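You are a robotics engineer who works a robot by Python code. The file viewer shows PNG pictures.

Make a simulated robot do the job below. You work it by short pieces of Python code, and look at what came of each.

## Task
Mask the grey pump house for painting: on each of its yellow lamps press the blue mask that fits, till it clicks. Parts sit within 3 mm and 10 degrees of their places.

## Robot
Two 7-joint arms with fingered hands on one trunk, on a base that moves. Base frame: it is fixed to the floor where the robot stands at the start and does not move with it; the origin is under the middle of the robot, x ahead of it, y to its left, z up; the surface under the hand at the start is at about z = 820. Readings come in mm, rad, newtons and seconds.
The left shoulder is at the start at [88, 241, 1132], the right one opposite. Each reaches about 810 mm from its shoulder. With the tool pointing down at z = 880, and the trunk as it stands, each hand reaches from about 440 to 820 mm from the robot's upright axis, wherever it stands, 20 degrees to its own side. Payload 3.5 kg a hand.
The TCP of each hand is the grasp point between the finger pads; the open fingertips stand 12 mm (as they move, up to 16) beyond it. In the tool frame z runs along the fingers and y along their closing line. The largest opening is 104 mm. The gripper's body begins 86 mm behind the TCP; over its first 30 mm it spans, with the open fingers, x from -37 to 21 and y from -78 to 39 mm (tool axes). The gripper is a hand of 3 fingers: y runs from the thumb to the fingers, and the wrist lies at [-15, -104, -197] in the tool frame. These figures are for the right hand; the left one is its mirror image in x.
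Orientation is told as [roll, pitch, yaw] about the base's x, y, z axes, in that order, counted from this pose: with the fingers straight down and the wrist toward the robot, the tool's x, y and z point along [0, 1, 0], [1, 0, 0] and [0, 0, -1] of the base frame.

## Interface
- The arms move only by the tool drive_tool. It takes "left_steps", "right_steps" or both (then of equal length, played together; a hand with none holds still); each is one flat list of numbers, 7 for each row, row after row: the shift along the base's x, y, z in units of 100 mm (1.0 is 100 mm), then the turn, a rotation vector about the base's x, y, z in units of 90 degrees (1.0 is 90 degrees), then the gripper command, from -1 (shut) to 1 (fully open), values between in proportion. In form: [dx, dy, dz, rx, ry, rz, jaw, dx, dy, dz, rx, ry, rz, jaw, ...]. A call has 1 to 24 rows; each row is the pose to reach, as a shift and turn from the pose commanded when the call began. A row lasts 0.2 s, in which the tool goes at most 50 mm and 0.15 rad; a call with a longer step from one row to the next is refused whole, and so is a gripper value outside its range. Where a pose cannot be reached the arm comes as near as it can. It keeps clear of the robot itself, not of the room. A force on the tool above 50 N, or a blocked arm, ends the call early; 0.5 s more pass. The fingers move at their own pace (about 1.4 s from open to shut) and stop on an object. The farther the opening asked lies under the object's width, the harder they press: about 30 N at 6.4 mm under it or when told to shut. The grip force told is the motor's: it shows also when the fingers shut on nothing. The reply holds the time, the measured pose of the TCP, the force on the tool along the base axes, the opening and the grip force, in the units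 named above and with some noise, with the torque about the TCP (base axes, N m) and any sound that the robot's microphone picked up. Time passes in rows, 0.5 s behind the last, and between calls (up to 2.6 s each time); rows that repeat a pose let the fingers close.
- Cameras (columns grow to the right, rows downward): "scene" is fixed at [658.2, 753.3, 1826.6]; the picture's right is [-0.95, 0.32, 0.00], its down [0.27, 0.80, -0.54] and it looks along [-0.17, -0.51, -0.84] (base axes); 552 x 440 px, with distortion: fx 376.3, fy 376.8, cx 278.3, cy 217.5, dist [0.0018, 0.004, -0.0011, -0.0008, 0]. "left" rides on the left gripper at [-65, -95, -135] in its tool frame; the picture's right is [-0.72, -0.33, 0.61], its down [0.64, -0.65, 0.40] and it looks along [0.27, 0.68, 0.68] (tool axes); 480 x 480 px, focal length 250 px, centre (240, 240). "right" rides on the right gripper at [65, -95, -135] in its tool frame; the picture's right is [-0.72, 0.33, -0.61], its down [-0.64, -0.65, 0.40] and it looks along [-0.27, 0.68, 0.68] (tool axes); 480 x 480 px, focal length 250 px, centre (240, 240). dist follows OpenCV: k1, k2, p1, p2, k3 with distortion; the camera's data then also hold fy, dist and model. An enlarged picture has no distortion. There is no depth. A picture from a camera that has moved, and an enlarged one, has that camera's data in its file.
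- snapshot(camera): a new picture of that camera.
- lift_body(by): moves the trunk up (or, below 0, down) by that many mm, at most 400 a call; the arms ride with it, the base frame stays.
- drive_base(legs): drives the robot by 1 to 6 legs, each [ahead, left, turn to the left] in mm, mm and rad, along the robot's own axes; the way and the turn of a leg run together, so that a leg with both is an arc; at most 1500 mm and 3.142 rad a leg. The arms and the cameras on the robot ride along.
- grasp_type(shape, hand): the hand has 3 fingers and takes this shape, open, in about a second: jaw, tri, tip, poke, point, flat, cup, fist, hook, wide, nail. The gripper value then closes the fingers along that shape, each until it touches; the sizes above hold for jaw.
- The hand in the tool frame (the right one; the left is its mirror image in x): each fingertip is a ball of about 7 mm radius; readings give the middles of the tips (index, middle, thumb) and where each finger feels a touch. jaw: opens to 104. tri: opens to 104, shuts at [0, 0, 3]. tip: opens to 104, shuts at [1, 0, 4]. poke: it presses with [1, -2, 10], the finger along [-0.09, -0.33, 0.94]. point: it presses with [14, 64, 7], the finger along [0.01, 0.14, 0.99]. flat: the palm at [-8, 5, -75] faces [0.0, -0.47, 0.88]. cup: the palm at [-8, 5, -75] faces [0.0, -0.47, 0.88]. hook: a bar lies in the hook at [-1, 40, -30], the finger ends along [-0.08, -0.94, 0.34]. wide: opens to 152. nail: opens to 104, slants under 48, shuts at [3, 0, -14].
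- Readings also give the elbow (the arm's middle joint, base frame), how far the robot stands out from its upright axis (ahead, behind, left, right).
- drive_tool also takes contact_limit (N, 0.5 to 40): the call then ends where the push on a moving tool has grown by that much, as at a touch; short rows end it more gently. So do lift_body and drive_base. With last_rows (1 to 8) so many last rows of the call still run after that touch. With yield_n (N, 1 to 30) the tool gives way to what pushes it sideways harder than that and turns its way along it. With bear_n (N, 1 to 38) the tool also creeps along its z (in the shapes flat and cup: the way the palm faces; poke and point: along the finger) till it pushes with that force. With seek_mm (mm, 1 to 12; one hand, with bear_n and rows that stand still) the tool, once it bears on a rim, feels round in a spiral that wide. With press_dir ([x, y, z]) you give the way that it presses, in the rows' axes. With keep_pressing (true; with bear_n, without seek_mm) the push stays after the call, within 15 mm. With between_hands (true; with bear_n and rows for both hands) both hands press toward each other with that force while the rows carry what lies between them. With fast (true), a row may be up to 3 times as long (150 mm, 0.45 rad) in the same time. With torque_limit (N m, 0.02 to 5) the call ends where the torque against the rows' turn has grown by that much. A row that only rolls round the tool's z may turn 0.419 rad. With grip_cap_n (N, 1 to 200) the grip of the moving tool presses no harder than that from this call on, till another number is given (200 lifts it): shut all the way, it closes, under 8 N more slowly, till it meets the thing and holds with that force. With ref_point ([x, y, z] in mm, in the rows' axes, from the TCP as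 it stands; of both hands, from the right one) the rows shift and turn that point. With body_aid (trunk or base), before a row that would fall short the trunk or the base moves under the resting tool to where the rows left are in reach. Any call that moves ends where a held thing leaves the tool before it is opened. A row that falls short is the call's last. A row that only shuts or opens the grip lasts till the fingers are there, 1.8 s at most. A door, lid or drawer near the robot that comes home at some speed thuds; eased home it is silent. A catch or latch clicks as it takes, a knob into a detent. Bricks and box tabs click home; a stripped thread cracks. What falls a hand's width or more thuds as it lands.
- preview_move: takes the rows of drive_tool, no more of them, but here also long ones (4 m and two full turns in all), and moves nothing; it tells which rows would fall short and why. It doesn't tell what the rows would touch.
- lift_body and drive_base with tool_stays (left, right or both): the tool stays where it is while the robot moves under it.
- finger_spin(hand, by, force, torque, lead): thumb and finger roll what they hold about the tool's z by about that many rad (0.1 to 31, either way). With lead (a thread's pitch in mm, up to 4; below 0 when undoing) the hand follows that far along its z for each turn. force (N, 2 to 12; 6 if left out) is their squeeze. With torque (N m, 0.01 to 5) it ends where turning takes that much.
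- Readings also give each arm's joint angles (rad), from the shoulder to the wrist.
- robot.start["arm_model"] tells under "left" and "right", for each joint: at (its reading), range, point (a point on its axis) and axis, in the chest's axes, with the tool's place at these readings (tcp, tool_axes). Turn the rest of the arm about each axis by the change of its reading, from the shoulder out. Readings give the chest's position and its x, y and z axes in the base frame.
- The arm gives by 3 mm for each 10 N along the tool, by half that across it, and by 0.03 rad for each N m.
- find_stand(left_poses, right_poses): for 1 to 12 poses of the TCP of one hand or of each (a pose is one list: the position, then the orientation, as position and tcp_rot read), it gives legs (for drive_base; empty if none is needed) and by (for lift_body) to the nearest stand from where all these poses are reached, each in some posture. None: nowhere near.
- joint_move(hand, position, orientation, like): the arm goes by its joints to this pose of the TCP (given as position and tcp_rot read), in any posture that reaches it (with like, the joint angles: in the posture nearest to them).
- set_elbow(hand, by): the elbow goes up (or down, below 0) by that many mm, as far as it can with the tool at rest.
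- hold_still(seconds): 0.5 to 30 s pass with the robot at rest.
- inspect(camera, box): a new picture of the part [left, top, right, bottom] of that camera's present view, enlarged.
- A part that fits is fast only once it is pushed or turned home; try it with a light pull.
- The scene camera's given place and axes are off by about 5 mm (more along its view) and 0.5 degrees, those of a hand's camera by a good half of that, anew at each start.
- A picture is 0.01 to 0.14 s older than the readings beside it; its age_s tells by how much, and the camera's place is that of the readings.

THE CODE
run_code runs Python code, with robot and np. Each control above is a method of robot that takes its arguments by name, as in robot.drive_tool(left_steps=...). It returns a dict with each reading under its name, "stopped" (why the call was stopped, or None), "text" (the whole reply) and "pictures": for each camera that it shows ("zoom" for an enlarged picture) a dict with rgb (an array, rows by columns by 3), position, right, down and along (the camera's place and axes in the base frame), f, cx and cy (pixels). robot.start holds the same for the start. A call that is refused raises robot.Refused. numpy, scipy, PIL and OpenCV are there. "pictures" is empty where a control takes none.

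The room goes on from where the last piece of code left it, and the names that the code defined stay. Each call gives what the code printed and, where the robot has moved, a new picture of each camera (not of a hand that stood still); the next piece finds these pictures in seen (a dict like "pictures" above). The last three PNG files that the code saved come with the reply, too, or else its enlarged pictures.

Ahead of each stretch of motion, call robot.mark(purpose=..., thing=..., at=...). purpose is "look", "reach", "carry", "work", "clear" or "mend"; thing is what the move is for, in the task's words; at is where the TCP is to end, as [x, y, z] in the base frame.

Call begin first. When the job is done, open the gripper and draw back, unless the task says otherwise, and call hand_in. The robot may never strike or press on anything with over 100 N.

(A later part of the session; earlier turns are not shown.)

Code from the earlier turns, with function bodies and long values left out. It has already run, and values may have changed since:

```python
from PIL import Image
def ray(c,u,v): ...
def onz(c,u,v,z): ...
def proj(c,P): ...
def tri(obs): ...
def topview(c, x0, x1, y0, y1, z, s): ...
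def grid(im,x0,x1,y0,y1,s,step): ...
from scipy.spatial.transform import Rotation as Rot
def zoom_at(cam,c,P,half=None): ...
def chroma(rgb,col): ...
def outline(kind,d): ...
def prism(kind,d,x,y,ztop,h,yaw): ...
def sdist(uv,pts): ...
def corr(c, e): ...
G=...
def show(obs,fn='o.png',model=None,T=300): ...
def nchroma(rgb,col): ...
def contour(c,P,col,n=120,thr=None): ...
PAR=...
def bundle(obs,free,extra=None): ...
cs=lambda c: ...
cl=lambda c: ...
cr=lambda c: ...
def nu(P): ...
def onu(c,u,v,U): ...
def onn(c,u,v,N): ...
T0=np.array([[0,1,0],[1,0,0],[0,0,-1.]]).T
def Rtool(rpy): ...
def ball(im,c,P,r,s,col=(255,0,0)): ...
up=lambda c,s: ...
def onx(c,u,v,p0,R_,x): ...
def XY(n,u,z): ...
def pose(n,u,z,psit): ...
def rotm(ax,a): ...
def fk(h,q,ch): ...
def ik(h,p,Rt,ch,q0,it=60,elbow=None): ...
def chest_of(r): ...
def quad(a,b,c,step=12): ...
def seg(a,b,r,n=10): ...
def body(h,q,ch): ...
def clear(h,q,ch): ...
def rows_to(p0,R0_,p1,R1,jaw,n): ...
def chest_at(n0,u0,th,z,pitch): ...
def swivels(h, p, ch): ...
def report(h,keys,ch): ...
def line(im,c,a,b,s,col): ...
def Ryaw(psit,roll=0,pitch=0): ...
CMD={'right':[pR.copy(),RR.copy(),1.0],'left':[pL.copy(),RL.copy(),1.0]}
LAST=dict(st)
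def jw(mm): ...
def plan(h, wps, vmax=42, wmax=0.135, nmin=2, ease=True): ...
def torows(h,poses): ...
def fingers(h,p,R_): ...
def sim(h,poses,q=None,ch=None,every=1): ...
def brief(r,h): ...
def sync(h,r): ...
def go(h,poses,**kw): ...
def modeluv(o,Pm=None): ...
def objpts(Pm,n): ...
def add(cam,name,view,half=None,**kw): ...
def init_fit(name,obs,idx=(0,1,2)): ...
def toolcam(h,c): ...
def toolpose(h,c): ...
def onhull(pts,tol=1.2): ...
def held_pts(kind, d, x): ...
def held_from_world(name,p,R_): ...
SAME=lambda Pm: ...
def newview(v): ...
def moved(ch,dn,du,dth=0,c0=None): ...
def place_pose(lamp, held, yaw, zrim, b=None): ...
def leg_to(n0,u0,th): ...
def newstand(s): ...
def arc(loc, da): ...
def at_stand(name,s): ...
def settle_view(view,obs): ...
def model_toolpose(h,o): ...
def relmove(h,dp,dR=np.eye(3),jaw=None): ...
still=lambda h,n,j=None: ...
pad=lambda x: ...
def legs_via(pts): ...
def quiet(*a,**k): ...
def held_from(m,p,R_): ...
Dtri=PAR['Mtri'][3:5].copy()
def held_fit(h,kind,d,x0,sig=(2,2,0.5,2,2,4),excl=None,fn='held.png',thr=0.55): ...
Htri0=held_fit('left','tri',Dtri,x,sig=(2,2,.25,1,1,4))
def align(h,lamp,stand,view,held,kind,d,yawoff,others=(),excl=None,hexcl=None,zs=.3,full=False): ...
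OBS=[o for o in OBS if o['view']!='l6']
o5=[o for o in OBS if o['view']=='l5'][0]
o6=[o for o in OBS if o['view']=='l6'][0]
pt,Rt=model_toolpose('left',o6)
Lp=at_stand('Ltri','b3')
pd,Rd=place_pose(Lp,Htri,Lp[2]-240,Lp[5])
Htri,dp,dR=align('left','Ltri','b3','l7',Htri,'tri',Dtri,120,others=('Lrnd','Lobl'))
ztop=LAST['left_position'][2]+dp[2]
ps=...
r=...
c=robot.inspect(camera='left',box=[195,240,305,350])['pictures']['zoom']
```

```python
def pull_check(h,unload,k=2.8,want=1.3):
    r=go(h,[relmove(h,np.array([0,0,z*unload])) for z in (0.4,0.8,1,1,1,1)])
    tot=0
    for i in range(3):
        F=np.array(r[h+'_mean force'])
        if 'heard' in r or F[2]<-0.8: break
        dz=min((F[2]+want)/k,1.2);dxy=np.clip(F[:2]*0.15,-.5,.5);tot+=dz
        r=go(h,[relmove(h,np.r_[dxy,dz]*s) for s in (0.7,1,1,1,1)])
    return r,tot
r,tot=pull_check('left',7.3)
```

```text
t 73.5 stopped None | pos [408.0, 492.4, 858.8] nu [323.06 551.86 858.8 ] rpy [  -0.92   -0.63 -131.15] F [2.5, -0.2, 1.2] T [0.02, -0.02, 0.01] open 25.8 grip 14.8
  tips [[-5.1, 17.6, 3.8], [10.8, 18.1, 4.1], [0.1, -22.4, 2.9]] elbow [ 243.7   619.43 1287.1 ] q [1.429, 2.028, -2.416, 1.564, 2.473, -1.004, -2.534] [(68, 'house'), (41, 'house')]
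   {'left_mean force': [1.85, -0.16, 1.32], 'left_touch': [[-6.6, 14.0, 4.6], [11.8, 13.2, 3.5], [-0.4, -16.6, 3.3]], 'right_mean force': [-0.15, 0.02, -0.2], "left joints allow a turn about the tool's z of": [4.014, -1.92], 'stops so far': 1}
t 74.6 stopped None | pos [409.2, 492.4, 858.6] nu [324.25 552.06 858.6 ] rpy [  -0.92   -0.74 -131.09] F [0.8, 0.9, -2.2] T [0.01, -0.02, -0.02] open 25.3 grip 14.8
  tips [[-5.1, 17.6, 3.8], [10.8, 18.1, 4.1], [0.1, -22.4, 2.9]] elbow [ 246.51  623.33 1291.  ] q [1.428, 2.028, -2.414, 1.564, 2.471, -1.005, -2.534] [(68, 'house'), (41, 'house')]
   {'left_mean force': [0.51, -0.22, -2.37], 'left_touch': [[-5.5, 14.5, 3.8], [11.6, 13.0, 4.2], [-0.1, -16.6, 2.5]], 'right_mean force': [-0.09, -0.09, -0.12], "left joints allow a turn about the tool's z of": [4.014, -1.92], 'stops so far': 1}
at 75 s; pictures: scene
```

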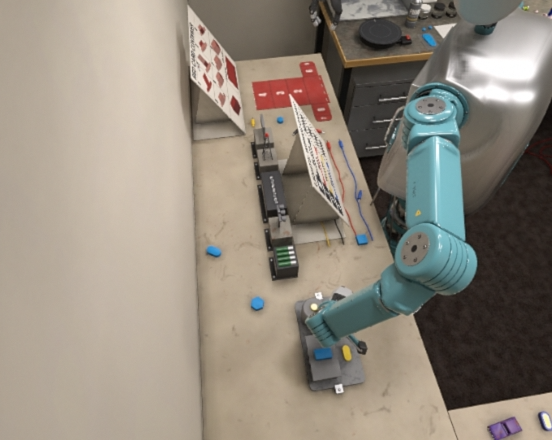

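```python
robot.mark(purpose='clear',thing='blue triangular mask',at=[408,492,900])
d=np.array([0,0,-0.5])
r=go('left',[relmove('left',d,jaw=-1.0),relmove('left',d,jaw=jw(34)),relmove('left',d,jaw=jw(44)),relmove('left',d,jaw=jw(44)),relmove('left',d,jaw=jw(44))])
WALL=690.5
M=at_stand('Mobl','b3');print(M,nu(M[:2]))
Rg=Ryaw(M[2]+9.3)
tg=np.array([M[0],M[1],0])-Rg@[2.4,28.5,0];print(nu(tg))
pre=tg+XY(-8,2,876)
ps=plan('left',[(CMD['left'][0]+[0,0,45],CMD['left'][1],jw(46)),(XY(360,540,965),Ryaw(-112),jw(60)),(XY(500,460,985),Ryaw(-80),1),(XY(580,350,945),Ryaw(-45),1),(pre,Rg,1)])
sim('left',ps+[(tg+[0,0,832],Rg,0)]);print(robot.preview_move(left_steps=torows('left',ps+[(tg+[0,0,832],Rg,1)]))['text'])
```

```text
t 76.7 stopped None | pos [407.7, 492.5, 858.2] nu [322.75 551.91 858.2 ] rpy [  -0.92   -0.74 -131.09] F [-0.7, -0.8, 0.1] T [-0.01, -0.04, 0.02] open 42.8 grip 0.0
  tips [[-6.7, 28.9, 3.8], [10.5, 29.4, 3.9], [-0.2, -29.7, 2.4]] elbow [ 246.51  623.33 1291.  ] q [1.426, 2.03, -2.41, 1.566, 2.471, -1.007, -2.532] [(69, 'house'), (42, 'house')]
   {'left_mean force': [0.1, 0.13, -0.03], 'right_mean force': [-0.02, -0.07, 0.21], "left joints allow a turn about the tool's z of": [4.014, -1.92], 'stops so far': 1}
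[679.1 194.7 -42.6  43.9  23.8] [638.8 301.9   0. ]
[613.6 315.5   0. ]
0 [323.5 552.4 883.8] True [(93, 'house'), (63, 'house')] (22, 'house') elb [ 231.9  624.5 1306.7] [ 1.3  2.1 -2.3  1.6  2.4 -1.  -2.5]
1 [328.2 551.  924.6] True [(132, 'house'), (100, 'house')] (32, 'house') elb [ 213.2  626.7 1331.4] [ 1.2  2.2 -2.1  1.7  2.4 -1.1 -2.4]
2 [350.4 543.6 958.5] True [(166, 'house'), (129, 'house')] (51, 'house') elb [ 202.8  626.3 1346. ] [ 1.2  2.2 -2.   1.7  2.5 -1.1 -2.3]
3 [382.4 530.4 971.5] True [(179, 'house'), (142, 'house')] (63, 'house') elb [ 210.6  624.6 1346.2] [ 1.2  2.2 -1.9  1.7  2.5 -1.1 -2.2]
4 [418.9 512.8 978.2] True [(181, 'wall'), (151, 'house')] (70, 'house') elb [ 226.2  621.4 1342.6] [ 1.2  2.2 -1.8  1.7  2.6 -1.1 -2. ]
5 [454.9 492.9 982.5] True [(159, 'wall'), (165, 'house')] (85, 'house') elb [ 243.5  616.7 1338.7] [ 1.2  2.1 -1.8  1.7  2.6 -1.  -1.9]
6 [486.6 471.5 984.7] True [(141, 'wall'), (151, 'wall')] (102, 'boxes') elb [ 259.5  611.1 1335.8] [ 1.1  2.  -1.7  1.7  2.6 -0.9 -1.7]
7 [510.2 449.3 984.5] True [(127, 'wall'), (134, 'wall')] (108, 'boxes') elb [ 271.9  605.8 1335.2] [ 1.1  2.  -1.7  1.7  2.6 -0.8 -1.5]
8 [529.2 425.5 980.4] True [(118, 'wall'), (121, 'wall')] (111, 'boxes') elb [ 285.1  599.2 1335.1] [ 1.   2.  -1.6  1.7  2.5 -0.6 -1.4]
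9 [546.2 400.7 972.8] True [(110, 'wall'), (103, 'wall')] (92, 'wall') elb [ 301.5  589.9 1334.9] [ 0.9  1.9 -1.5  1.8  2.5 -0.5 -1.1]
10 [562.1 376.  961.7] True [(103, 'wall'), (86, 'wall')] (71, 'wall') elb [ 322.3  575.9 1334.7] [ 0.7  1.9 -1.4  1.8  2.3 -0.3 -0.8]
11 [578.2 352.4 946.9] True [(96, 'wall'), (69, 'wall')] (51, 'wall') elb [ 349.3  553.1 1336.9] [ 0.3  1.8 -1.   1.8  1.9 -0.2 -0.3]
12 [593.5 332.6 917.3] True [(87, 'wall'), (53, 'wall')] (33, 'wall') elb [ 366.   541.4 1306.3] [-0.   1.7 -0.6  1.7  1.1 -0.2  0.7]
13 [601.9 322.  889.3] True [(83, 'wall'), (44, 'wall')] (23, 'wall') elb [ 363.1  543.8 1259.1] [ 0.   1.5 -0.6  1.7  0.9 -0.3  0.7]
14 [605.6 317.5 876. ] True [(81, 'wall'), (41, 'wall')] (19, 'wall') elb [ 361.2  542.  1237.9] [ 0.   1.5 -0.6  1.6  0.9 -0.4  0.7]
15 [613.6 315.5 832. ] True [(73, 'wall'), (22, 'boxes')] (11, 'wall') elb [ 356.   530.  1189.4] [ 0.1  1.3 -0.6  1.5  0.9 -0.4  0.5]
every row is in reach
left fingertips at the last pose, as now bent (base frame): [[674.0, 188.0, 828.0], [685.0, 200.0, 828.0], [634.0, 232.0, 829.0]]
at 77 s; pictures: scene, left
```

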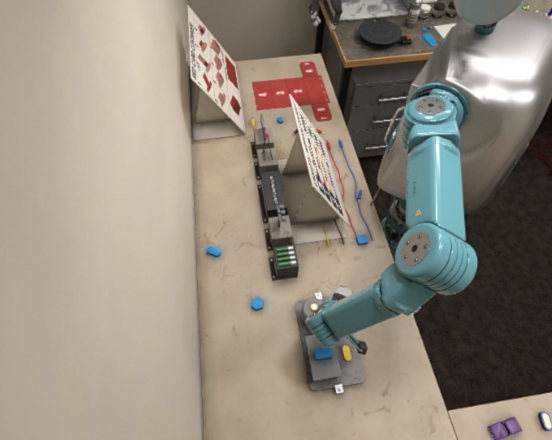

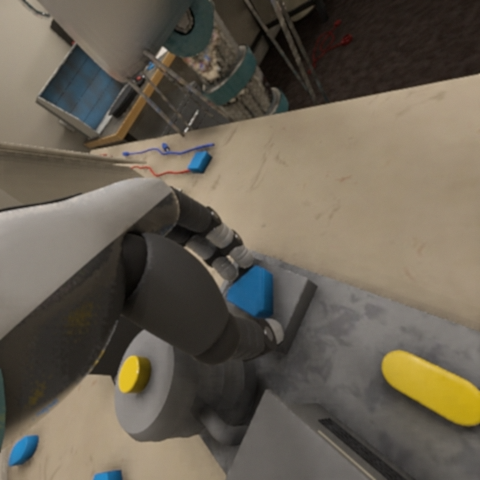

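```python
robot.mark(purpose='reach',thing='blue oblong mask',at=[float(tg[0]),float(tg[1]),832])
pre=tg+XY(-10,2,874)
ps=plan('left',[(CMD['left'][0]+[0,0,45],CMD['left'][1],jw(46)),(XY(360,540,965),Ryaw(-110),jw(60)),(XY(480,470,980),Ryaw(-72),1),(XY(565,370,945),Ryaw(-38),1),(pre,Rg,1)])
sim('left',ps,every=3)
r=go('left',ps)
newview('l8')
new=[add('left','Mobl','l8',48)]
for o in new: o['stand']='b3';o['pts']=contour(o['c'],G['Mobl'],'b',thr=0.55)
settle_view('l8',new)
show(new,'post.png',model=modeluv,T=600)
Sg=robot.inspect(camera='scene',box=[172,200,264,274])['pictures']['zoom'];Image.fromarray(up(Sg,1.8)).save('a.png')
pt,Rt=model_toolpose('left',new[0]);print(pt,toolpose('left',new[0]['c'])[0],CMD['left'][0],PAR['v_l8'])
```

```text
0 [323.5 552.4 882.6] True [(91, 'house'), (62, 'house')] (22, 'house') elb [ 232.5  624.4 1305.9] [ 1.3  2.1 -2.3  1.6  2.4 -1.  -2.5]
3 [369.3 536.  967.5] True [(175, 'house'), (138, 'house')] (59, 'house') elb [ 202.5  626.  1347.6] [ 1.2  2.2 -1.9  1.7  2.5 -1.1 -2.2]
6 [440.5 498.6 978.4] True [(185, 'wall'), (157, 'house')] (74, 'house') elb [ 225.   621.1 1345.5] [ 1.2  2.2 -1.8  1.7  2.6 -0.9 -1.8]
9 [500.8 450.  977.7] True [(153, 'wall'), (148, 'wall')] (101, 'boxes') elb [ 257.9  608.6 1351. ] [ 1.   2.1 -1.7  1.8  2.6 -0.5 -1.4]
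12 [550.9 388.3 955. ] True [(127, 'wall'), (95, 'lights')] (76, 'wall') elb [ 330.7  559.7 1369.1] [ 0.4  1.9 -1.2  1.9  2.5 -0.  -0.8]
15 [599.  324.2 885.2] True [(87, 'wall'), (46, 'boxes')] (26, 'wall') elb [ 405.7  485.8 1321. ] [-0.8  1.9 -0.1  1.7  2.8  0.2 -0.8]
16 [603.6 317.5 874. ] True [(83, 'wall'), (38, 'boxes')] (21, 'wall') elb [ 410.8  478.8 1310.2] [-1.   1.9  0.   1.6  2.8  0.2 -0.8]
t 81.1 stopped None | pos [647.6, 215.4, 874.1] nu [604.28 317.22 874.1 ] rpy [  0.    -0.23 -42.51] F [-0.4, -0.2, -0.7] T [-0.02, -0.01, 0.03] open 102.1 grip 0.1
  tips [[-6.1, 58.2, 2.9], [11.3, 59.2, 4.4], [0.4, -58.6, 2.6]] elbow [ 419.43  457.19 1321.1 ] q [-0.998, 2.011, -0.072, 1.635, 2.485, 0.264, -0.344] [(82, 'wall'), (37, 'boxes')]
   {"left joints allow a turn about the tool's z of": [0.175, -0.349], 'stops so far': 1}
[647.6 215.9 873.3] [647.4 214.9 874.2] [647.  215.8 874. ] [ 0.1  1.1  0.6 -0.   0.  -0. ]
at 81 s; pictures: scene, left, post.png, a.png
```

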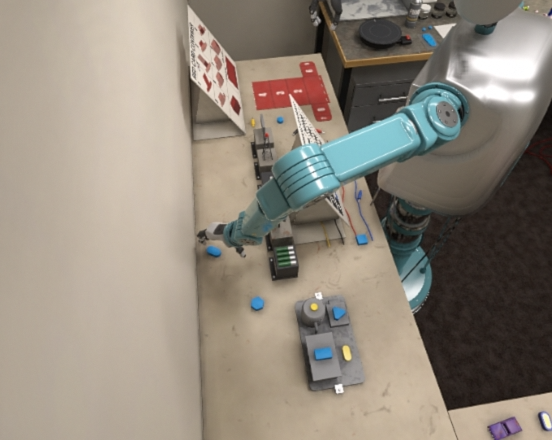

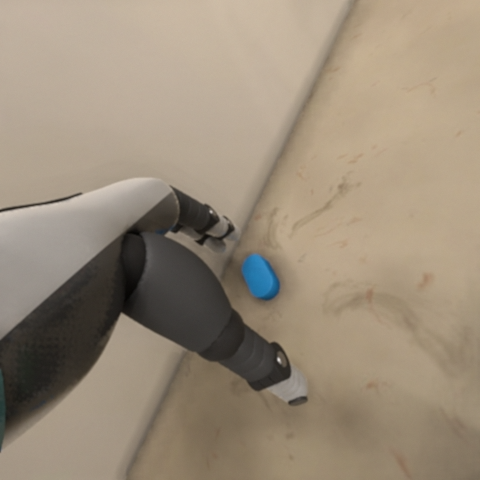

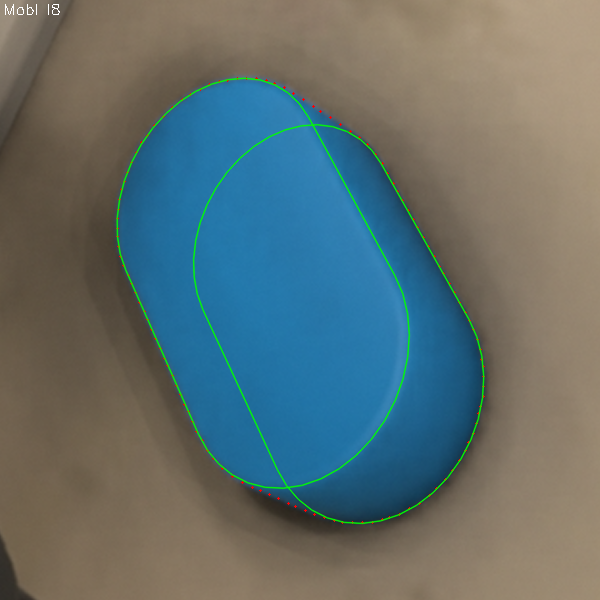

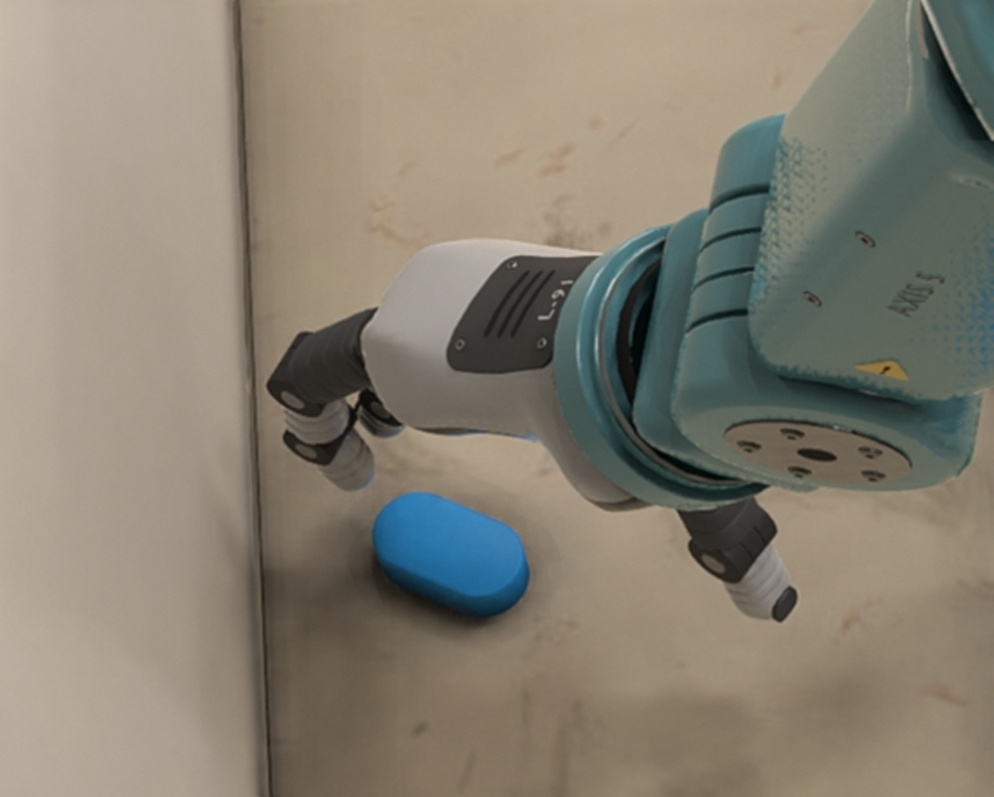

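```python
c=cs(Sg)
print('PIP',nu(onz(c,267/1.8,385/1.8,911)),'DIP',nu(onz(c,284/1.8,438/1.8,885)),'tip',nu(onz(c,349/1.8,467/1.8,870)),'wall',nu(onz(c,250/1.8,380/1.8,820)),nu(onz(c,266/1.8,680/1.8,820)))
print('tip read',nu(np.array(LAST['left_position'])+Rtool(LAST['left_tcp_rot'])@LAST['left_fingertips'][1]))
quiet(OBS,['Mobl','v_l8','b3']);M=at_stand('Mobl','b3');print(M)
pt,Rt=model_toolpose('left',new[0])
Rg=Ryaw(M[2]+9.3);tg=np.array([M[0],M[1],0])-Rg@[2.5,28.5,0]
dp=np.r_[(tg-pt)[:2],832.6-(pt[2]+LAST['left_position'][2])/2];dR=Rg@Rt.T;print(dp,nu(dp),np.degrees(Rot.from_matrix(dR).as_rotvec()))
ps=[relmove('left',dp*[.5,.5,0]+[0,0,-9],dR),relmove('left',dp*[.9,.9,0]+[0,0,-17],dR),relmove('left',dp*[1,1,0]+[0,0,-24],dR),relmove('left',dp*[1,1,0]+[0,0,-32],dR),relmove('left',dp*[1,1,0]+[0,0,-38],dR),relmove('left',dp,dR)]
sim('left',ps);print(robot.preview_move(left_steps=torows('left',ps))['text'])
```

```text
PIP [673.3 292.1 911. ] DIP [673.6 293.3 885. ] tip [659.1 296.  870. ] wall [692.5 234.4 820. ] [691.5 330.1 820. ]
tip read [660.  294.2 869.9]
[679.2 194.7 -42.7  44.   23.9]
[  9.1  -3.7 -41.2] [  9.6  -2.2 -41.2] [ 0.2  0.4 -0.2]
0 [608.4 316.5 865. ] True [(77, 'wall'), (35, 'boxes')] (16, 'wall') elb [ 423.5  454.6 1312.2] [-1.1  2.   0.   1.6  2.5  0.2 -0.3]
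1 [612.3 315.6 857. ] False [(73, 'wall'), (33, 'boxes')] (12, 'wall') elb [ 429.5  440.2 1309.2] [-1.1  2.1  0.   1.6  2.3  0.3 -0.1]
2 [613.2 315.4 850. ] False [(75, 'wall'), (31, 'boxes')] (11, 'wall') elb [ 429.1  441.2 1308.8] [-1.1  2.1  0.   1.6  2.3  0.3 -0.2]
3 [613.2 315.4 842. ] False [(76, 'wall'), (31, 'boxes')] (11, 'wall') elb [ 423.3  456.8 1303.2] [-1.1  2.   0.1  1.6  2.4  0.2 -0.3]
4 [613.2 315.4 836. ] False [(75, 'wall'), (34, 'boxes')] (11, 'wall') elb [ 415.3  474.5 1296.6] [-1.1  1.9  0.1  1.6  2.4  0.2 -0.4]
5 [613.2 315.4 832.8] False [(76, 'wall'), (32, 'boxes')] (11, 'wall') elb [ 415.3  474.4 1296.6] [-1.1  1.9  0.1  1.6  2.4  0.2 -0.4]
left hand would fall short: row 3, 4, 5, 6 (row 3: joint 1 at its end (1 is at the shoulder); short by 3.0 mm and 0.0 rad; another posture of the arm reaches the last pose; with body_aid the robot looks for a place from which the rows are in reach)
left fingertips at the last pose, as now bent (base frame): [[694.0, 168.0, 830.0], [707.0, 181.0, 829.0], [613.0, 252.0, 831.0]]
at 81 s; pictures: scene
```

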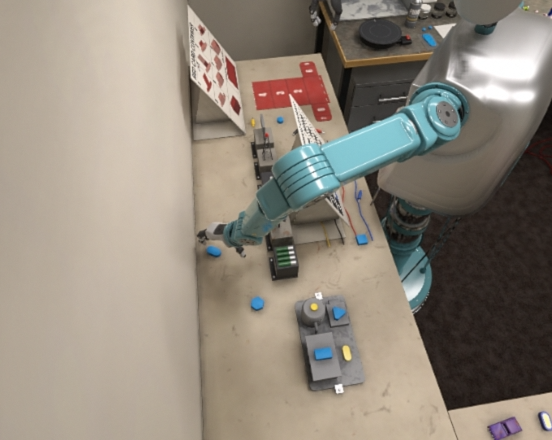

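```python
def selfmotion(h,q,ch,sign,n=40,step=0.08):
    t0,R0_,_,_=fk(h,q,ch);out=[];prev=None;q=np.array(q,float)
    for i in range(n):
        t,R_,P,Ax=fk(h,q,ch);J=np.vstack([np.cross(Ax,t-P).T/300,Ax.T]);v=np.linalg.svd(J)[2][-1]
        if prev is None:
            if (fk(h,q+1e-3*v,ch)[2][3][2]-P[3][2])*sign<0: v=-v
        elif v@prev<0: v=-v
        prev=v;q=q+step*v
        for k in range(3):
            t,R_,P,Ax=fk(h,q,ch);J=np.vstack([np.cross(Ax,t-P).T/300,Ax.T]);q=q+np.linalg.pinv(J)@np.r_[(t0-t)/300,Rot.from_matrix(R0_@R_.T).as_rotvec()]
        out.append(q.copy())
    return out
ch=chest_of(LAST)
for sgn in (-1,1):
    print(sgn)
    for q in selfmotion('left',LAST['left_joint angles'],ch,sgn,n=48)[::4]:
        with np.printoptions(precision=2): print(q,nu(fk('left',q,ch)[2][3]),clear('left',q,ch)[0])
```

```text
-1
[-1.    1.99 -0.06  1.64  2.53  0.25 -0.41] [ 420.01  460.79 1319.36] (82, 'wall')
[-0.99  1.93  0.    1.64  2.71  0.22 -0.65] [ 414.06  474.76 1312.23] (82, 'wall')
[-1.    1.88  0.06  1.64  2.9   0.2  -0.9 ] [ 408.86  485.48 1305.64] (82, 'wall')
[-1.01  1.84  0.12  1.64  3.1   0.19 -1.14] [ 403.97  494.51 1299.19] (82, 'wall')
[-1.04  1.79  0.19  1.64  3.29  0.2  -1.38] [ 399.01  502.77 1292.45] (82, 'wall')
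[-1.09  1.75  0.28  1.64  3.48  0.21 -1.61] [ 393.69  510.76 1284.99] (82, 'wall')
[-1.19  1.71  0.42  1.64  3.64  0.23 -1.82] [ 388.08  518.29 1276.92] (82, 'wall')
[-1.35  1.67  0.62  1.64  3.75  0.25 -1.97] [ 383.19  524.17 1269.72] (82, 'wall')
[-1.54  1.65  0.85  1.64  3.81  0.27 -2.06] [ 379.66  528.05 1264.43] (82, 'wall')
[-1.75  1.64  1.08  1.64  3.85  0.28 -2.12] [ 377.07  530.72 1260.5 ] (82, 'wall')
[-1.97  1.64  1.31  1.64  3.88  0.29 -2.16] [ 374.97  532.76 1257.29] (82, 'wall')
[-2.18  1.63  1.54  1.64  3.9   0.3  -2.2 ] [ 373.08  534.51 1254.39] (82, 'wall')
1
[-1.    2.03 -0.09  1.63  2.44  0.28 -0.28] [ 423.41  451.8  1323.18] (82, 'wall')
[-1.03  2.13 -0.17  1.63  2.3   0.35 -0.04] [ 431.14  427.53 1330.96] (82, 'wall')
[-1.08  2.26 -0.26  1.63  2.21  0.46  0.19] [ 439.06  392.6  1336.53] (82, 'wall')
[-1.15  2.41 -0.37  1.63  2.19  0.6   0.39] [ 444.29  349.16 1335.3 ] (82, 'wall')
[-1.24  2.57 -0.49  1.63  2.22  0.75  0.57] [ 444.3   303.26 1324.31] (82, 'wall')
[-1.35  2.72 -0.62  1.63  2.27  0.9   0.73] [ 438.3   260.22 1303.42] (82, 'wall')
[-1.47  2.86 -0.76  1.63  2.35  1.04  0.89] [ 426.62  223.83 1274.11] (82, 'wall')
[-1.6   2.97 -0.91  1.63  2.44  1.17  1.04] [ 410.23  196.63 1238.73] (67, 'lights')
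[-1.74  3.07 -1.06  1.63  2.55  1.28  1.2 ] [ 390.5   180.03 1199.99] (40, 'lights')
[-1.9   3.14 -1.23  1.63  2.67  1.37  1.36] [ 368.84  174.33 1160.48] (3, 'lights')
[-2.05  3.18 -1.4   1.63  2.8   1.44  1.52] [ 346.57  179.1  1122.4 ] (-37, 'lights')
[-2.21  3.19 -1.57  1.63  2.93  1.49  1.69] [ 324.76  193.5  1087.47] (-49, 'lights')
at 81 s; pictures: none, as the robot has not moved
```

```python
def sunk(ch,dz):
    x,y,a=LAST['robot x, y, heading'];Rz=rotm([0,0,1],a);p0=np.arcsin(-ch[1][2,0]);p1=p0-dz*(0.19-0.0733)/150
    return np.array([x,y,0])+Rz@np.array([355*np.sin(p1),0,ch[0][2]+dz]),Rz@rotm([0,1,0],p1)
keep=list(CMD['left'])
Lp=at_stand('Lobl','b3');pL2=np.array([Lp[0],Lp[1],842.])-Ryaw(-90)@[2.5,0,0]
for dz in (-50,-80):
    q=np.array(LAST['left_joint angles'])
    for s in np.linspace(0,1,9): ch2=sunk(ch,dz*s);q,ok=ik('left',keep[0],keep[1],ch2,q)
    print(dz,q,ok);q=sim('left',ps,q,ch2,every=5)
    CMD['left']=list(ps[-1])
    ps2=plan('left',[(CMD['left'][0]+XY(-4,0,30),CMD['left'][1],-1),(XY(570,370,935),Ryaw(-42),-1),(XY(470,520,965),Ryaw(-70),-1),(XY(340,630,950),Ryaw(-88),-1),(pL2+[0,0,40],Ryaw(-90),-1),(pL2,Ryaw(-90),-1)])
    sim('left',ps2,q,ch2,every=2);CMD['left']=list(keep)
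# joint-space alternative
qa=np.array(LAST['left_joint angles']);qb,ok=ik('left',keep[0],keep[1],ch,[0,1.4,-0.5,1.6,0.9,-0.5,0.6]);print(qb,ok)
for s in np.linspace(0,1,7): t_,R_,_,_=fk('left',qa+(qb-qa)*s,ch);print(nu(t_),np.degrees(Rot.from_matrix(R_@keep[1].T).as_rotvec()))
```

```text
-50 [-0.6  2.1 -0.4  1.8  2.5  0.2 -0.3] True
0 [608.4 316.5 865. ] True [(77, 'wall'), (35, 'boxes')] (16, 'wall') elb [ 418.   456.7 1309.2] [-0.6  2.  -0.3  1.7  2.5  0.2 -0.3]
5 [613.2 315.4 832.8] True [(72, 'wall'), (23, 'boxes')] (11, 'wall') elb [ 425.6  455.2 1278.4] [-0.9  2.  -0.1  1.7  2.5  0.2 -0.4]
0 [610.2 315.3 857.2] True [(75, 'wall'), (31, 'boxes')] (14, 'wall') elb [ 420.3  456.2 1301.5] [-0.7  2.  -0.3  1.7  2.5  0.2 -0.4]
2 [582.5 351.1 922.6] True [(98, 'wall'), (64, 'wall')] (44, 'wall') elb [ 364.9  515.9 1342.1] [ 0.   2.  -0.8  1.9  2.3  0.  -0.4]
4 [540.9 415.6 950.3] True [(128, 'wall'), (107, 'wall')] (84, 'boxes') elb [ 274.   594.2 1307.7] [ 1.   2.1 -1.5  1.9  2.3 -0.4 -0.8]
6 [497.4 484.1 962.8] True [(156, 'wall'), (152, 'wall')] (90, 'house') elb [ 217.1  617.1 1287.3] [ 1.3  2.2 -1.7  1.8  2.4 -0.8 -1.3]
8 [444.1 546.2 964.4] True [(179, 'house'), (139, 'house')] (63, 'house') elb [ 177.4  624.2 1277.8] [ 1.4  2.3 -1.8  1.7  2.5 -1.1 -1.6]
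10 [380.6 598.1 959.2] True [(179, 'house'), (130, 'house')] (51, 'house') elb [ 141.4  625.3 1273.5] [ 1.5  2.4 -1.9  1.6  2.4 -1.3 -1.9]
12 [327.2 641.6 926.7] True [(147, 'house'), (113, 'house')] (36, 'house') elb [ 124.4  625.9 1254.4] [ 1.5  2.5 -2.   1.4  2.4 -1.4 -2.2]
14 [319.4 648.8 856.4] True [(78, 'house'), (47, 'house')] (14, 'house') elb [ 139.1  626.6 1209.2] [ 1.7  2.4 -2.2  1.3  2.3 -1.3 -2.3]
15 [319.4 648.8 842. ] True [(64, 'house'), (34, 'house')] (11, 'house') elb [ 143.1  625.8 1199. ] [ 1.8  2.4 -2.3  1.3  2.3 -1.3 -2.3]
-80 [-0.4  2.1 -0.5  1.9  2.5  0.2 -0.3] True
0 [608.4 316.5 865. ] True [(77, 'wall'), (35, 'boxes')] (16, 'wall') elb [ 411.6  457.2 1306. ] [-0.4  2.1 -0.5  1.8  2.5  0.2 -0.3]
5 [613.2 315.4 832.8] True [(72, 'wall'), (23, 'boxes')] (11, 'wall') elb [ 422.4  455.7 1276.8] [-0.6  2.  -0.3  1.7  2.5  0.2 -0.4]
0 [610.2 315.3 857.2] True [(75, 'wall'), (31, 'boxes')] (14, 'wall') elb [ 414.9  456.1 1299. ] [-0.5  2.1 -0.4  1.8  2.5  0.2 -0.3]
2 [582.5 351.1 922.6] True [(98, 'wall'), (64, 'wall')] (44, 'wall') elb [ 351.3  518.7 1331.4] [ 0.2  2.1 -0.9  1.9  2.3 -0.  -0.4]
4 [540.9 415.6 950.3] True [(128, 'wall'), (107, 'wall')] (84, 'boxes') elb [ 262.   591.8 1291.9] [ 1.   2.1 -1.5  1.9  2.3 -0.5 -0.8]
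6 [497.4 484.1 962.8] True [(156, 'wall'), (152, 'wall')] (90, 'house') elb [ 207.5  612.3 1267.9] [ 1.3  2.3 -1.6  1.8  2.4 -0.8 -1.3]
8 [444.1 546.2 964.4] True [(166, 'lights'), (139, 'house')] (63, 'house') elb [ 169.6  618.  1256.9] [ 1.4  2.4 -1.7  1.7  2.4 -1.1 -1.6]
10 [380.6 598.1 959.2] True [(166, 'lights'), (130, 'house')] (51, 'house') elb [ 134.5  617.7 1251.5] [ 1.5  2.5 -1.8  1.6  2.4 -1.3 -1.9]
12 [327.2 641.6 926.7] True [(147, 'house'), (113, 'house')] (36, 'house') elb [ 117.2  618.  1232.9] [ 1.5  2.5 -1.9  1.5  2.4 -1.5 -2.1]
14 [319.4 648.8 856.4] True [(78, 'house'), (47, 'house')] (14, 'house') elb [ 129.6  620.7 1190.9] [ 1.7  2.5 -2.1  1.3  2.3 -1.4 -2.2]
15 [319.4 648.8 842. ] True [(64, 'house'), (34, 'house')] (11, 'house') elb [ 133.2  620.5 1181.5] [ 1.7  2.5 -2.2  1.3  2.3 -1.4 -2.3]
[-0.1  1.4 -0.5  1.6  0.9 -0.4  0.7] True
[604.7 318.1 873.3] [-0.2 -0.2  0.1]
[601.1 324.6 888.1] [-2.5  2.  -1.5]
[594.  332.3 893.8] [-3.2  3.9 -2.5]
[587.7 338.  892. ] [-2.9  5.1 -3. ]
[585.5 339.  885.5] [-1.8  5.1 -2.7]
[590.3 332.8 878. ] [-0.7  3.5 -1.7]
[603.7 317.5 874. ] [ 0.  0. -0.]
at 81 s; pictures: none, as the robot has not moved
```

```python
r=robot.lift_body(by=-55,tool_stays='left');LAST.update(r);brief(r,'left');print(r['chest position'],r['right_position'])
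sync('right',r)
newview('l9')
new=[add('left','Mobl','l9',48)]
for o in new: o['stand']='b3';o['pts']=contour(o['c'],G['Mobl'],'b',thr=0.55)
settle_view('l9',new)
pt,Rt=model_toolpose('left',new[0]);print(pt,toolpose('left',new[0]['c'])[0],CMD['left'][0],PAR['v_l9'])
dp=np.r_[(tg-pt)[:2],832.6-(pt[2]+LAST['left_position'][2])/2];dR=Rg@Rt.T;print(dp,nu(dp),np.degrees(Rot.from_matrix(dR).as_rotvec()))
ps=[relmove('left',dp*[.5,.5,0]+[0,0,-9],dR),relmove('left',dp*[.9,.9,0]+[0,0,-17],dR),relmove('left',dp*[1,1,0]+[0,0,-24],dR),relmove('left',dp*[1,1,0]+[0,0,-32],dR),relmove('left',dp*[1,1,0]+[0,0,-38],dR),relmove('left',dp,dR)]
print(robot.preview_move(left_steps=torows('left',ps))['text'])
```

```text
t 82.7 stopped None | pos [647.7, 215.3, 874.3] nu [604.39 317.14 874.3 ] rpy [  0.    -0.29 -42.51] F [0.1, -1.1, -0.4] T [-0.01, -0.02, 0.01] open 102.1 grip 0.1
  tips [[-6.1, 58.2, 2.9], [11.3, 59.2, 4.4], [0.4, -58.6, 2.6]] elbow [ 415.13  455.58 1316.1 ] q [-0.572, 2.073, -0.401, 1.796, 2.498, 0.236, -0.337] [(82, 'wall'), (38, 'boxes')]
   {'stops so far': 1}
[5.9, 163.6, 1231.8] [165.1, -293.6, 1107.3]
[647.5 215.9 873.7] [647.4 214.9 874.3] [647.  215.8 874. ] [-0.   1.1  0.3 -0.  -0.  -0. ]
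[  9.   -3.7 -41.4] [  9.5  -2.2 -41.4] [ 0.2  0.4 -0.2]
every row is in reach
left fingertips at the last pose, as now bent (base frame): [[695.0, 168.0, 829.0], [708.0, 181.0, 828.0], [613.0, 252.0, 831.0]]
at 83 s; pictures: scene, right, 313_zoom.png
```

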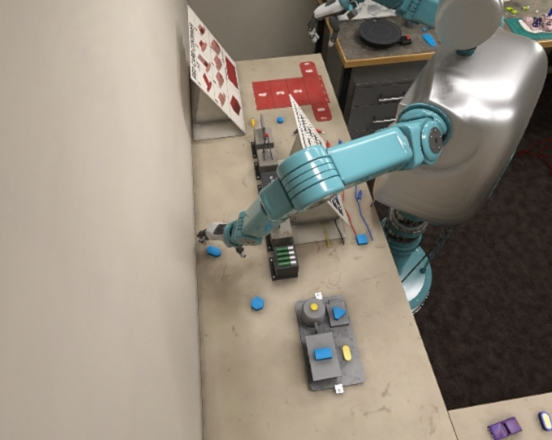

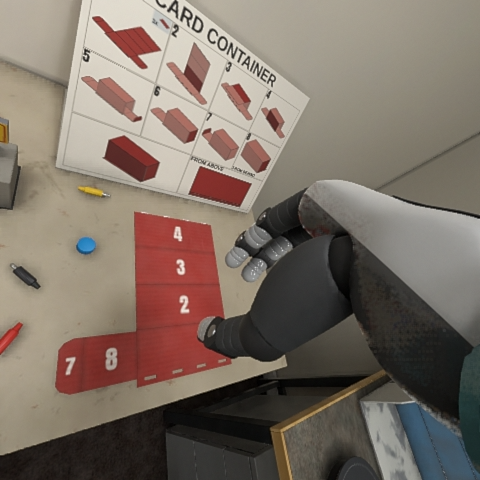

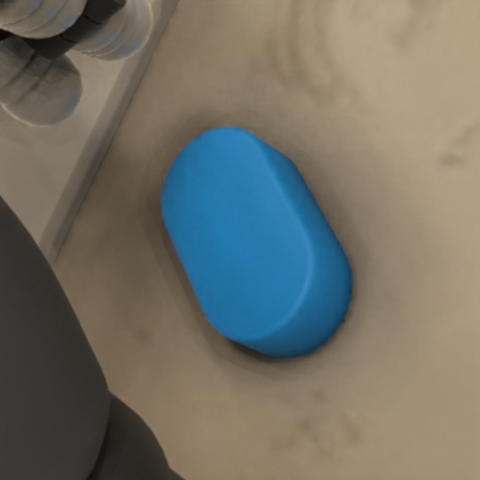

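```python
dp=dp+Rg@[0,2,0]
ps=[relmove('left',dp*[.5,.5,0]+[0,0,-9],dR),relmove('left',dp*[.9,.9,0]+[0,0,-17],dR),relmove('left',dp*[1,1,0]+[0,0,-24],dR),relmove('left',dp*[1,1,0]+[0,0,-32],dR),relmove('left',dp*[1,1,0]+[0,0,-38],dR),relmove('left',dp,dR)]
r=go('left',ps,contact_limit=3)
newview('l10')
c=robot.inspect(camera='left',box=[170,205,290,325])['pictures']['zoom']
o=dict(cam='left',name='Mobl',c=c,pts=onhull(contour(c,G['Mobl'],'b',thr=0.55)),view='l10',stand='b3');OBS.append(o)
settle_view('l10',[o]);pt,Rt=model_toolpose('left',o);print(pt,PAR['v_l10'])
x0=held_from(M,pt,Rt);print(x0)
show([o],'post.png',model=modeluv,T=500)
Image.fromarray(up(c,1.6)).save('a.png')
Sg=robot.inspect(camera='scene',box=[172,200,264,274])['pictures']['zoom'];Image.fromarray(up(Sg,1.5)).save('b.png')
```

```text
t 85.0 stopped None | pos [658.9, 211.0, 831.6] nu [616.14 314.71 831.6 ] rpy [ -0.23   0.29 -42.97] F [-0.3, -1.4, 0.2] T [-0.02, -0.04, 0.01] open 102.1 grip 0.0
  tips [[-6.1, 58.2, 2.9], [11.3, 59.2, 4.4], [0.4, -58.6, 2.6]] elbow [ 423.18  452.84 1275.7 ] q [-0.848, 1.998, -0.15, 1.651, 2.459, 0.213, -0.34] [(69, 'wall'), (25, 'boxes')]
   {"left joints allow a turn about the tool's z of": [0.175, -0.349], 'stops so far': 1}
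[658.4 211.8 830.9] [-0.9  0.6 -0.  -0.  -0.  -0. ]
[ 1.7 26.8 10.8  2.2  2.2 -0. ]
at 85 s; pictures: scene, left, post.png, a.png, b.png
```

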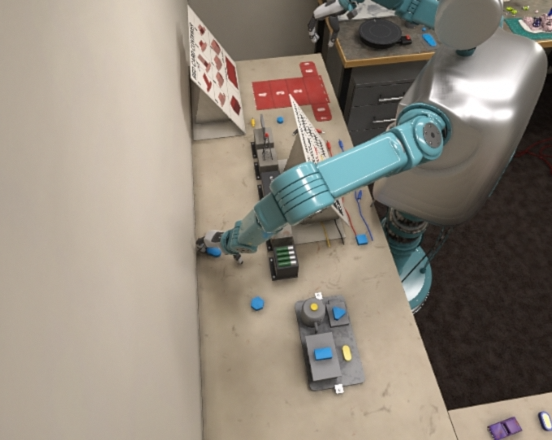

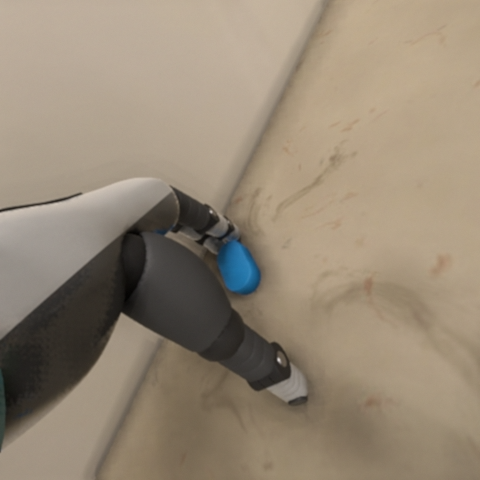

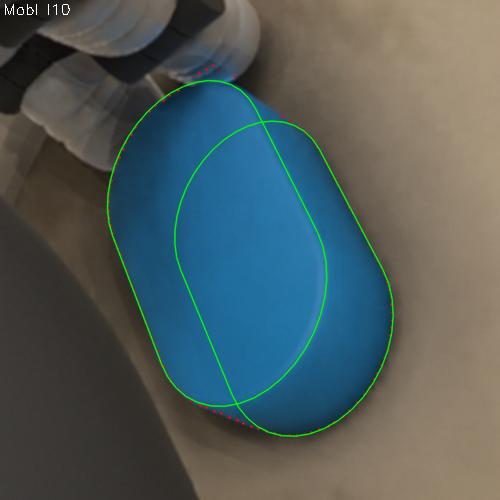

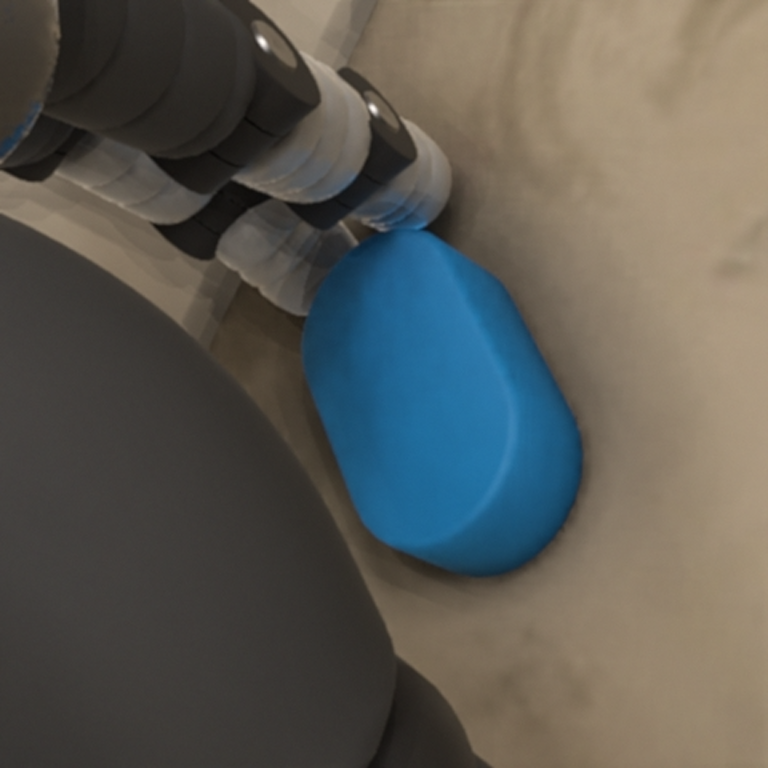

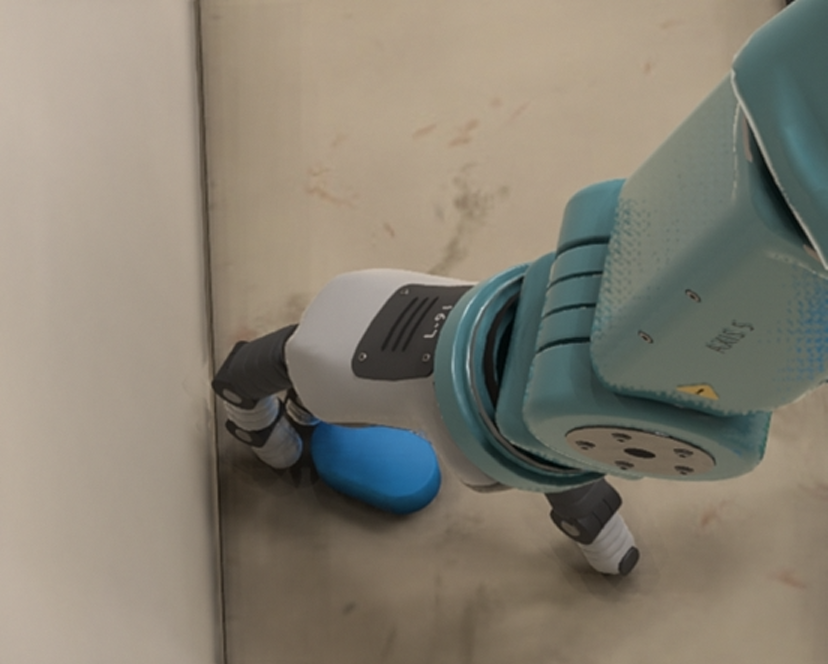

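```python
d=np.array([0,0,1.3])
r=go('left',[relmove('left',d,jaw=jw(w)) for w in (98,90,80,70,60,50,42)]+[relmove('left',d,jaw=-1.0)],grip_cap_n=15)
Dobl=PAR['Mobl'][3:5].copy()
x=x0.copy();x[1]=-1;x[2]=x0[2]+(r['left_position'][2]-831.6)
Hobl0=held_fit('left','obl',Dobl,x,sig=(3,3,.4,1,1,8))
```

```text
t 89.7 stopped None | pos [658.3, 211.0, 833.9] nu [615.55 314.61 833.9 ] rpy [ -0.23   0.29 -42.97] F [-0.5, -1.0, 0.6] T [0.0, -0.01, -0.03] open 35.4 grip 10.3
  tips [[-5.6, 22.6, 4.0], [11.2, 29.1, 4.1], [-1.2, -23.0, 3.0]] elbow [ 426.88  453.75 1278.3 ] q [-0.84, 2.004, -0.159, 1.656, 2.463, 0.215, -0.339] [(69, 'wall'), (25, 'boxes')]
   {'left_mean force': [0.11, -0.18, 0.03], 'left_touch': [[-2.3, 21.3, 3.9], [11.0, 23.8, 4.1], [0.0, -18.8, 2.6]], 'right_mean force': [0.09, 0.1, -0.08], "left joints allow a turn about the tool's z of": [0.175, -0.349], 'stops so far': 1}
held change [ 3.65  2.85  0.05 -0.58  0.5   9.7   0.17] +- [0.3  0.2  0.37 0.83 0.75 0.61 0.42] rim centre in tool [ 4.56  2.63 13.03]
at 90 s; pictures: scene, left, held.png
```

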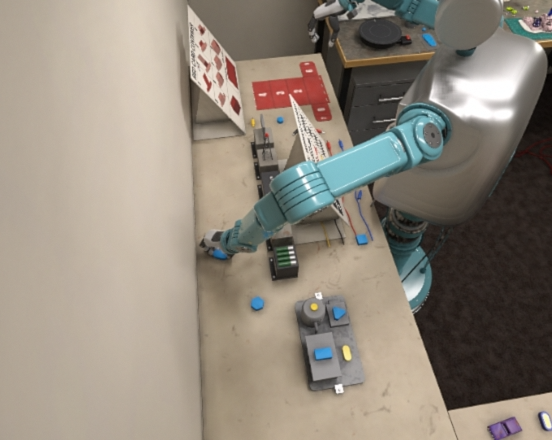

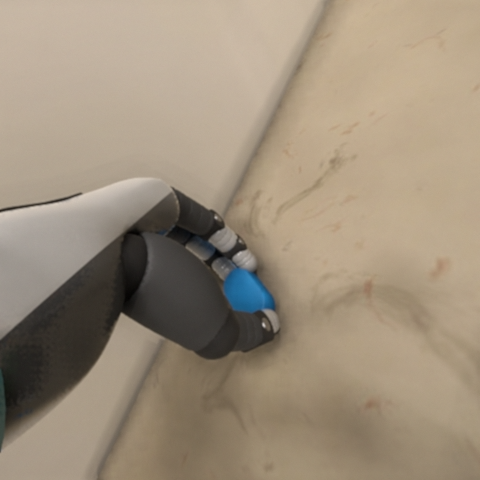

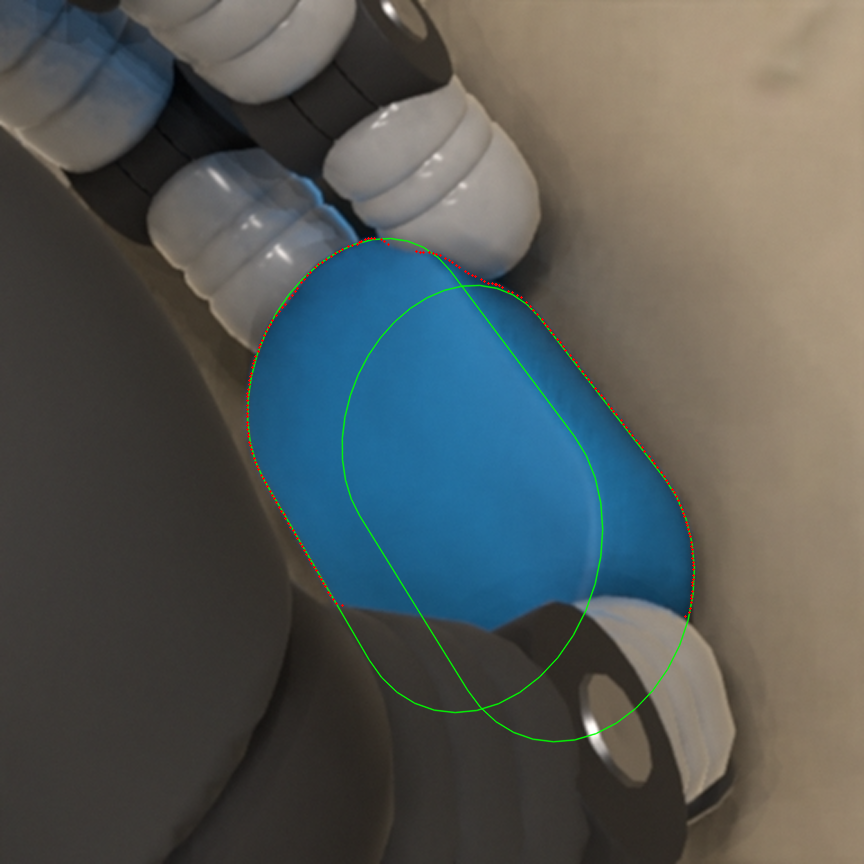

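```python
robot.mark(purpose='carry',thing='blue oblong mask',at=[422,588,842])
r=go('left',[relmove('left',XY(-a,0,z)) for a,z in ((0.5,4),(2,11),(3,16))])
Hobl=held_fit('left','obl',Dobl,Hobl0,sig=(2,2,.4,2,2,6))
Lp=at_stand('Lobl','b3');yawO=Lp[2]-180
p1,R1=place_pose(Lp,Hobl,yawO,Lp[5]+34);p2,_=place_pose(Lp,Hobl,yawO,Lp[5]-8)
print(nu(p1),np.degrees(Rot.from_matrix(R1@T0.T).as_euler('xyz'))+[0,0,9.3])
ps=plan('left',[(CMD['left'][0]+XY(-8,5,30),CMD['left'][1],-1),(XY(570,375,935),Ryaw(-42),-1),(XY(470,520,968),Ryaw(-66),-1),(XY(345,630,955),Ryaw(-78),-1),(p1+XY(-2,0,30),R1,-1),(p1,R1,-1)])
sim('left',ps+[(p2,R1,-1)]);print(robot.preview_move(left_steps=torows('left',ps+[(p2,R1,-1),(p2-[0,0,8],R1,-1)]))['text'])
```

```text
t 90.6 stopped None | pos [655.7, 211.4, 850.0] nu [612.92 314.58 850.  ] rpy [ -0.17   0.17 -42.86] F [-0.5, -0.2, 0.1] T [0.01, 0.02, -0.03] open 35.4 grip 10.9
  tips [[-5.6, 22.6, 4.0], [11.3, 27.3, 4.7], [-1.3, -22.8, 2.3]] elbow [ 420.86  456.51 1294.6 ] q [-0.735, 2.025, -0.25, 1.702, 2.468, 0.211, -0.332] [(72, 'wall'), (28, 'boxes')]
   {'left_touch': [[-1.7, 20.7, 5.0], [11.3, 24.7, 4.1], [0.1, -18.8, 2.4]], "left joints allow a turn about the tool's z of": [0.349, -0.349], 'stops so far': 1}
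held change [-0.49 -0.08 -0.   -0.7   0.52  0.1   0.2 ] +- [0.33 0.18 0.37 1.2  0.9  0.65 0.42] rim centre in tool [ 4.4   2.17 13.02]
[317.7 651.9 884.7] [   1.2   -0.6 -100.2]
0 [606.1 317.3 872.7] True [(79, 'wall'), (39, 'wall')] (18, 'wall') elb [ 414.9  457.  1316.7] [-0.6  2.1 -0.4  1.8  2.5  0.2 -0.3]
1 [592.8 334.7 905.1] True [(91, 'wall'), (53, 'wall')] (32, 'wall') elb [ 390.5  482.6 1340.8] [-0.3  2.1 -0.6  1.9  2.4  0.1 -0.3]
2 [577.4 362.5 928.4] True [(102, 'wall'), (69, 'wall')] (49, 'wall') elb [ 349.6  533.  1338.1] [ 0.2  2.  -0.9  1.9  2.2 -0.  -0.4]
3 [558.1 393.9 942.5] True [(117, 'wall'), (89, 'wall')] (71, 'wall') elb [ 302.3  577.5 1317. ] [ 0.8  2.  -1.3  1.9  2.2 -0.2 -0.6]
4 [537.7 426.2 953. ] True [(131, 'wall'), (110, 'wall')] (87, 'boxes') elb [ 264.4  600.4 1303.4] [ 1.1  2.1 -1.6  1.9  2.3 -0.4 -0.9]
5 [516.3 458.5 960.9] True [(146, 'wall'), (132, 'wall')] (96, 'boxes') elb [ 233.6  613.  1294. ] [ 1.2  2.2 -1.7  1.9  2.4 -0.6 -1.1]
6 [493.6 490.5 966.1] True [(162, 'wall'), (155, 'wall')] (87, 'house') elb [ 208.1  620.3 1286.9] [ 1.3  2.2 -1.7  1.8  2.4 -0.8 -1.3]
7 [468.9 521.3 968. ] True [(180, 'house'), (152, 'house')] (72, 'house') elb [ 185.9  624.5 1281.6] [ 1.4  2.3 -1.8  1.8  2.4 -0.9 -1.4]
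8 [441.2 549.6 967.1] True [(181, 'house'), (141, 'house')] (65, 'house') elb [ 163.6  626.5 1278.4] [ 1.4  2.4 -1.8  1.7  2.5 -1.  -1.6]
9 [411.8 575.9 965.1] True [(184, 'house'), (136, 'house')] (57, 'house') elb [ 141.9  626.7 1275.9] [ 1.4  2.5 -1.8  1.7  2.5 -1.1 -1.7]
10 [381.5 601.2 962. ] True [(181, 'house'), (134, 'house')] (54, 'house') elb [ 122.7  625.7 1272.8] [ 1.5  2.5 -1.9  1.6  2.4 -1.2 -1.8]
11 [350.8 625.5 956.7] True [(176, 'house'), (136, 'house')] (59, 'house') elb [ 112.4  624.1 1274.7] [ 1.4  2.5 -1.9  1.6  2.5 -1.3 -1.9]
12 [333.5 638.8 949. ] True [(169, 'house'), (135, 'house')] (56, 'house') elb [ 114.2  625.4 1267.3] [ 1.5  2.5 -1.9  1.5  2.4 -1.3 -2.1]
13 [324.5 645.5 940.7] True [(160, 'house'), (128, 'house')] (51, 'house') elb [ 120.7  627.  1260.4] [ 1.5  2.5 -2.   1.5  2.4 -1.4 -2.2]
14 [317.2 650.8 926.5] True [(146, 'house'), (116, 'house')] (43, 'house') elb [ 129.   628.7 1250.9] [ 1.5  2.5 -2.   1.4  2.4 -1.5 -2.3]
15 [316.4 652.  898.4] True [(118, 'house'), (89, 'house')] (26, 'house') elb [ 137.4  630.  1233.8] [ 1.6  2.4 -2.1  1.4  2.3 -1.4 -2.4]
16 [317.7 651.9 884.7] True [(105, 'house'), (76, 'house')] (22, 'house') elb [ 141.8  630.2 1224.8] [ 1.6  2.4 -2.1  1.3  2.3 -1.4 -2.4]
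17 [317.7 651.9 842.7] True [(63, 'house'), (38, 'house')] (19, 'house') elb [ 153.3  628.8 1196.9] [ 1.7  2.4 -2.3  1.2  2.3 -1.4 -2.4]
every row is in reach
left fingertips at the last pose, as now bent (base frame): [[406.0, 572.0, 831.0], [420.0, 562.0, 831.0], [426.0, 615.0, 831.0]]
at 91 s; pictures: scene, left, held.png
```

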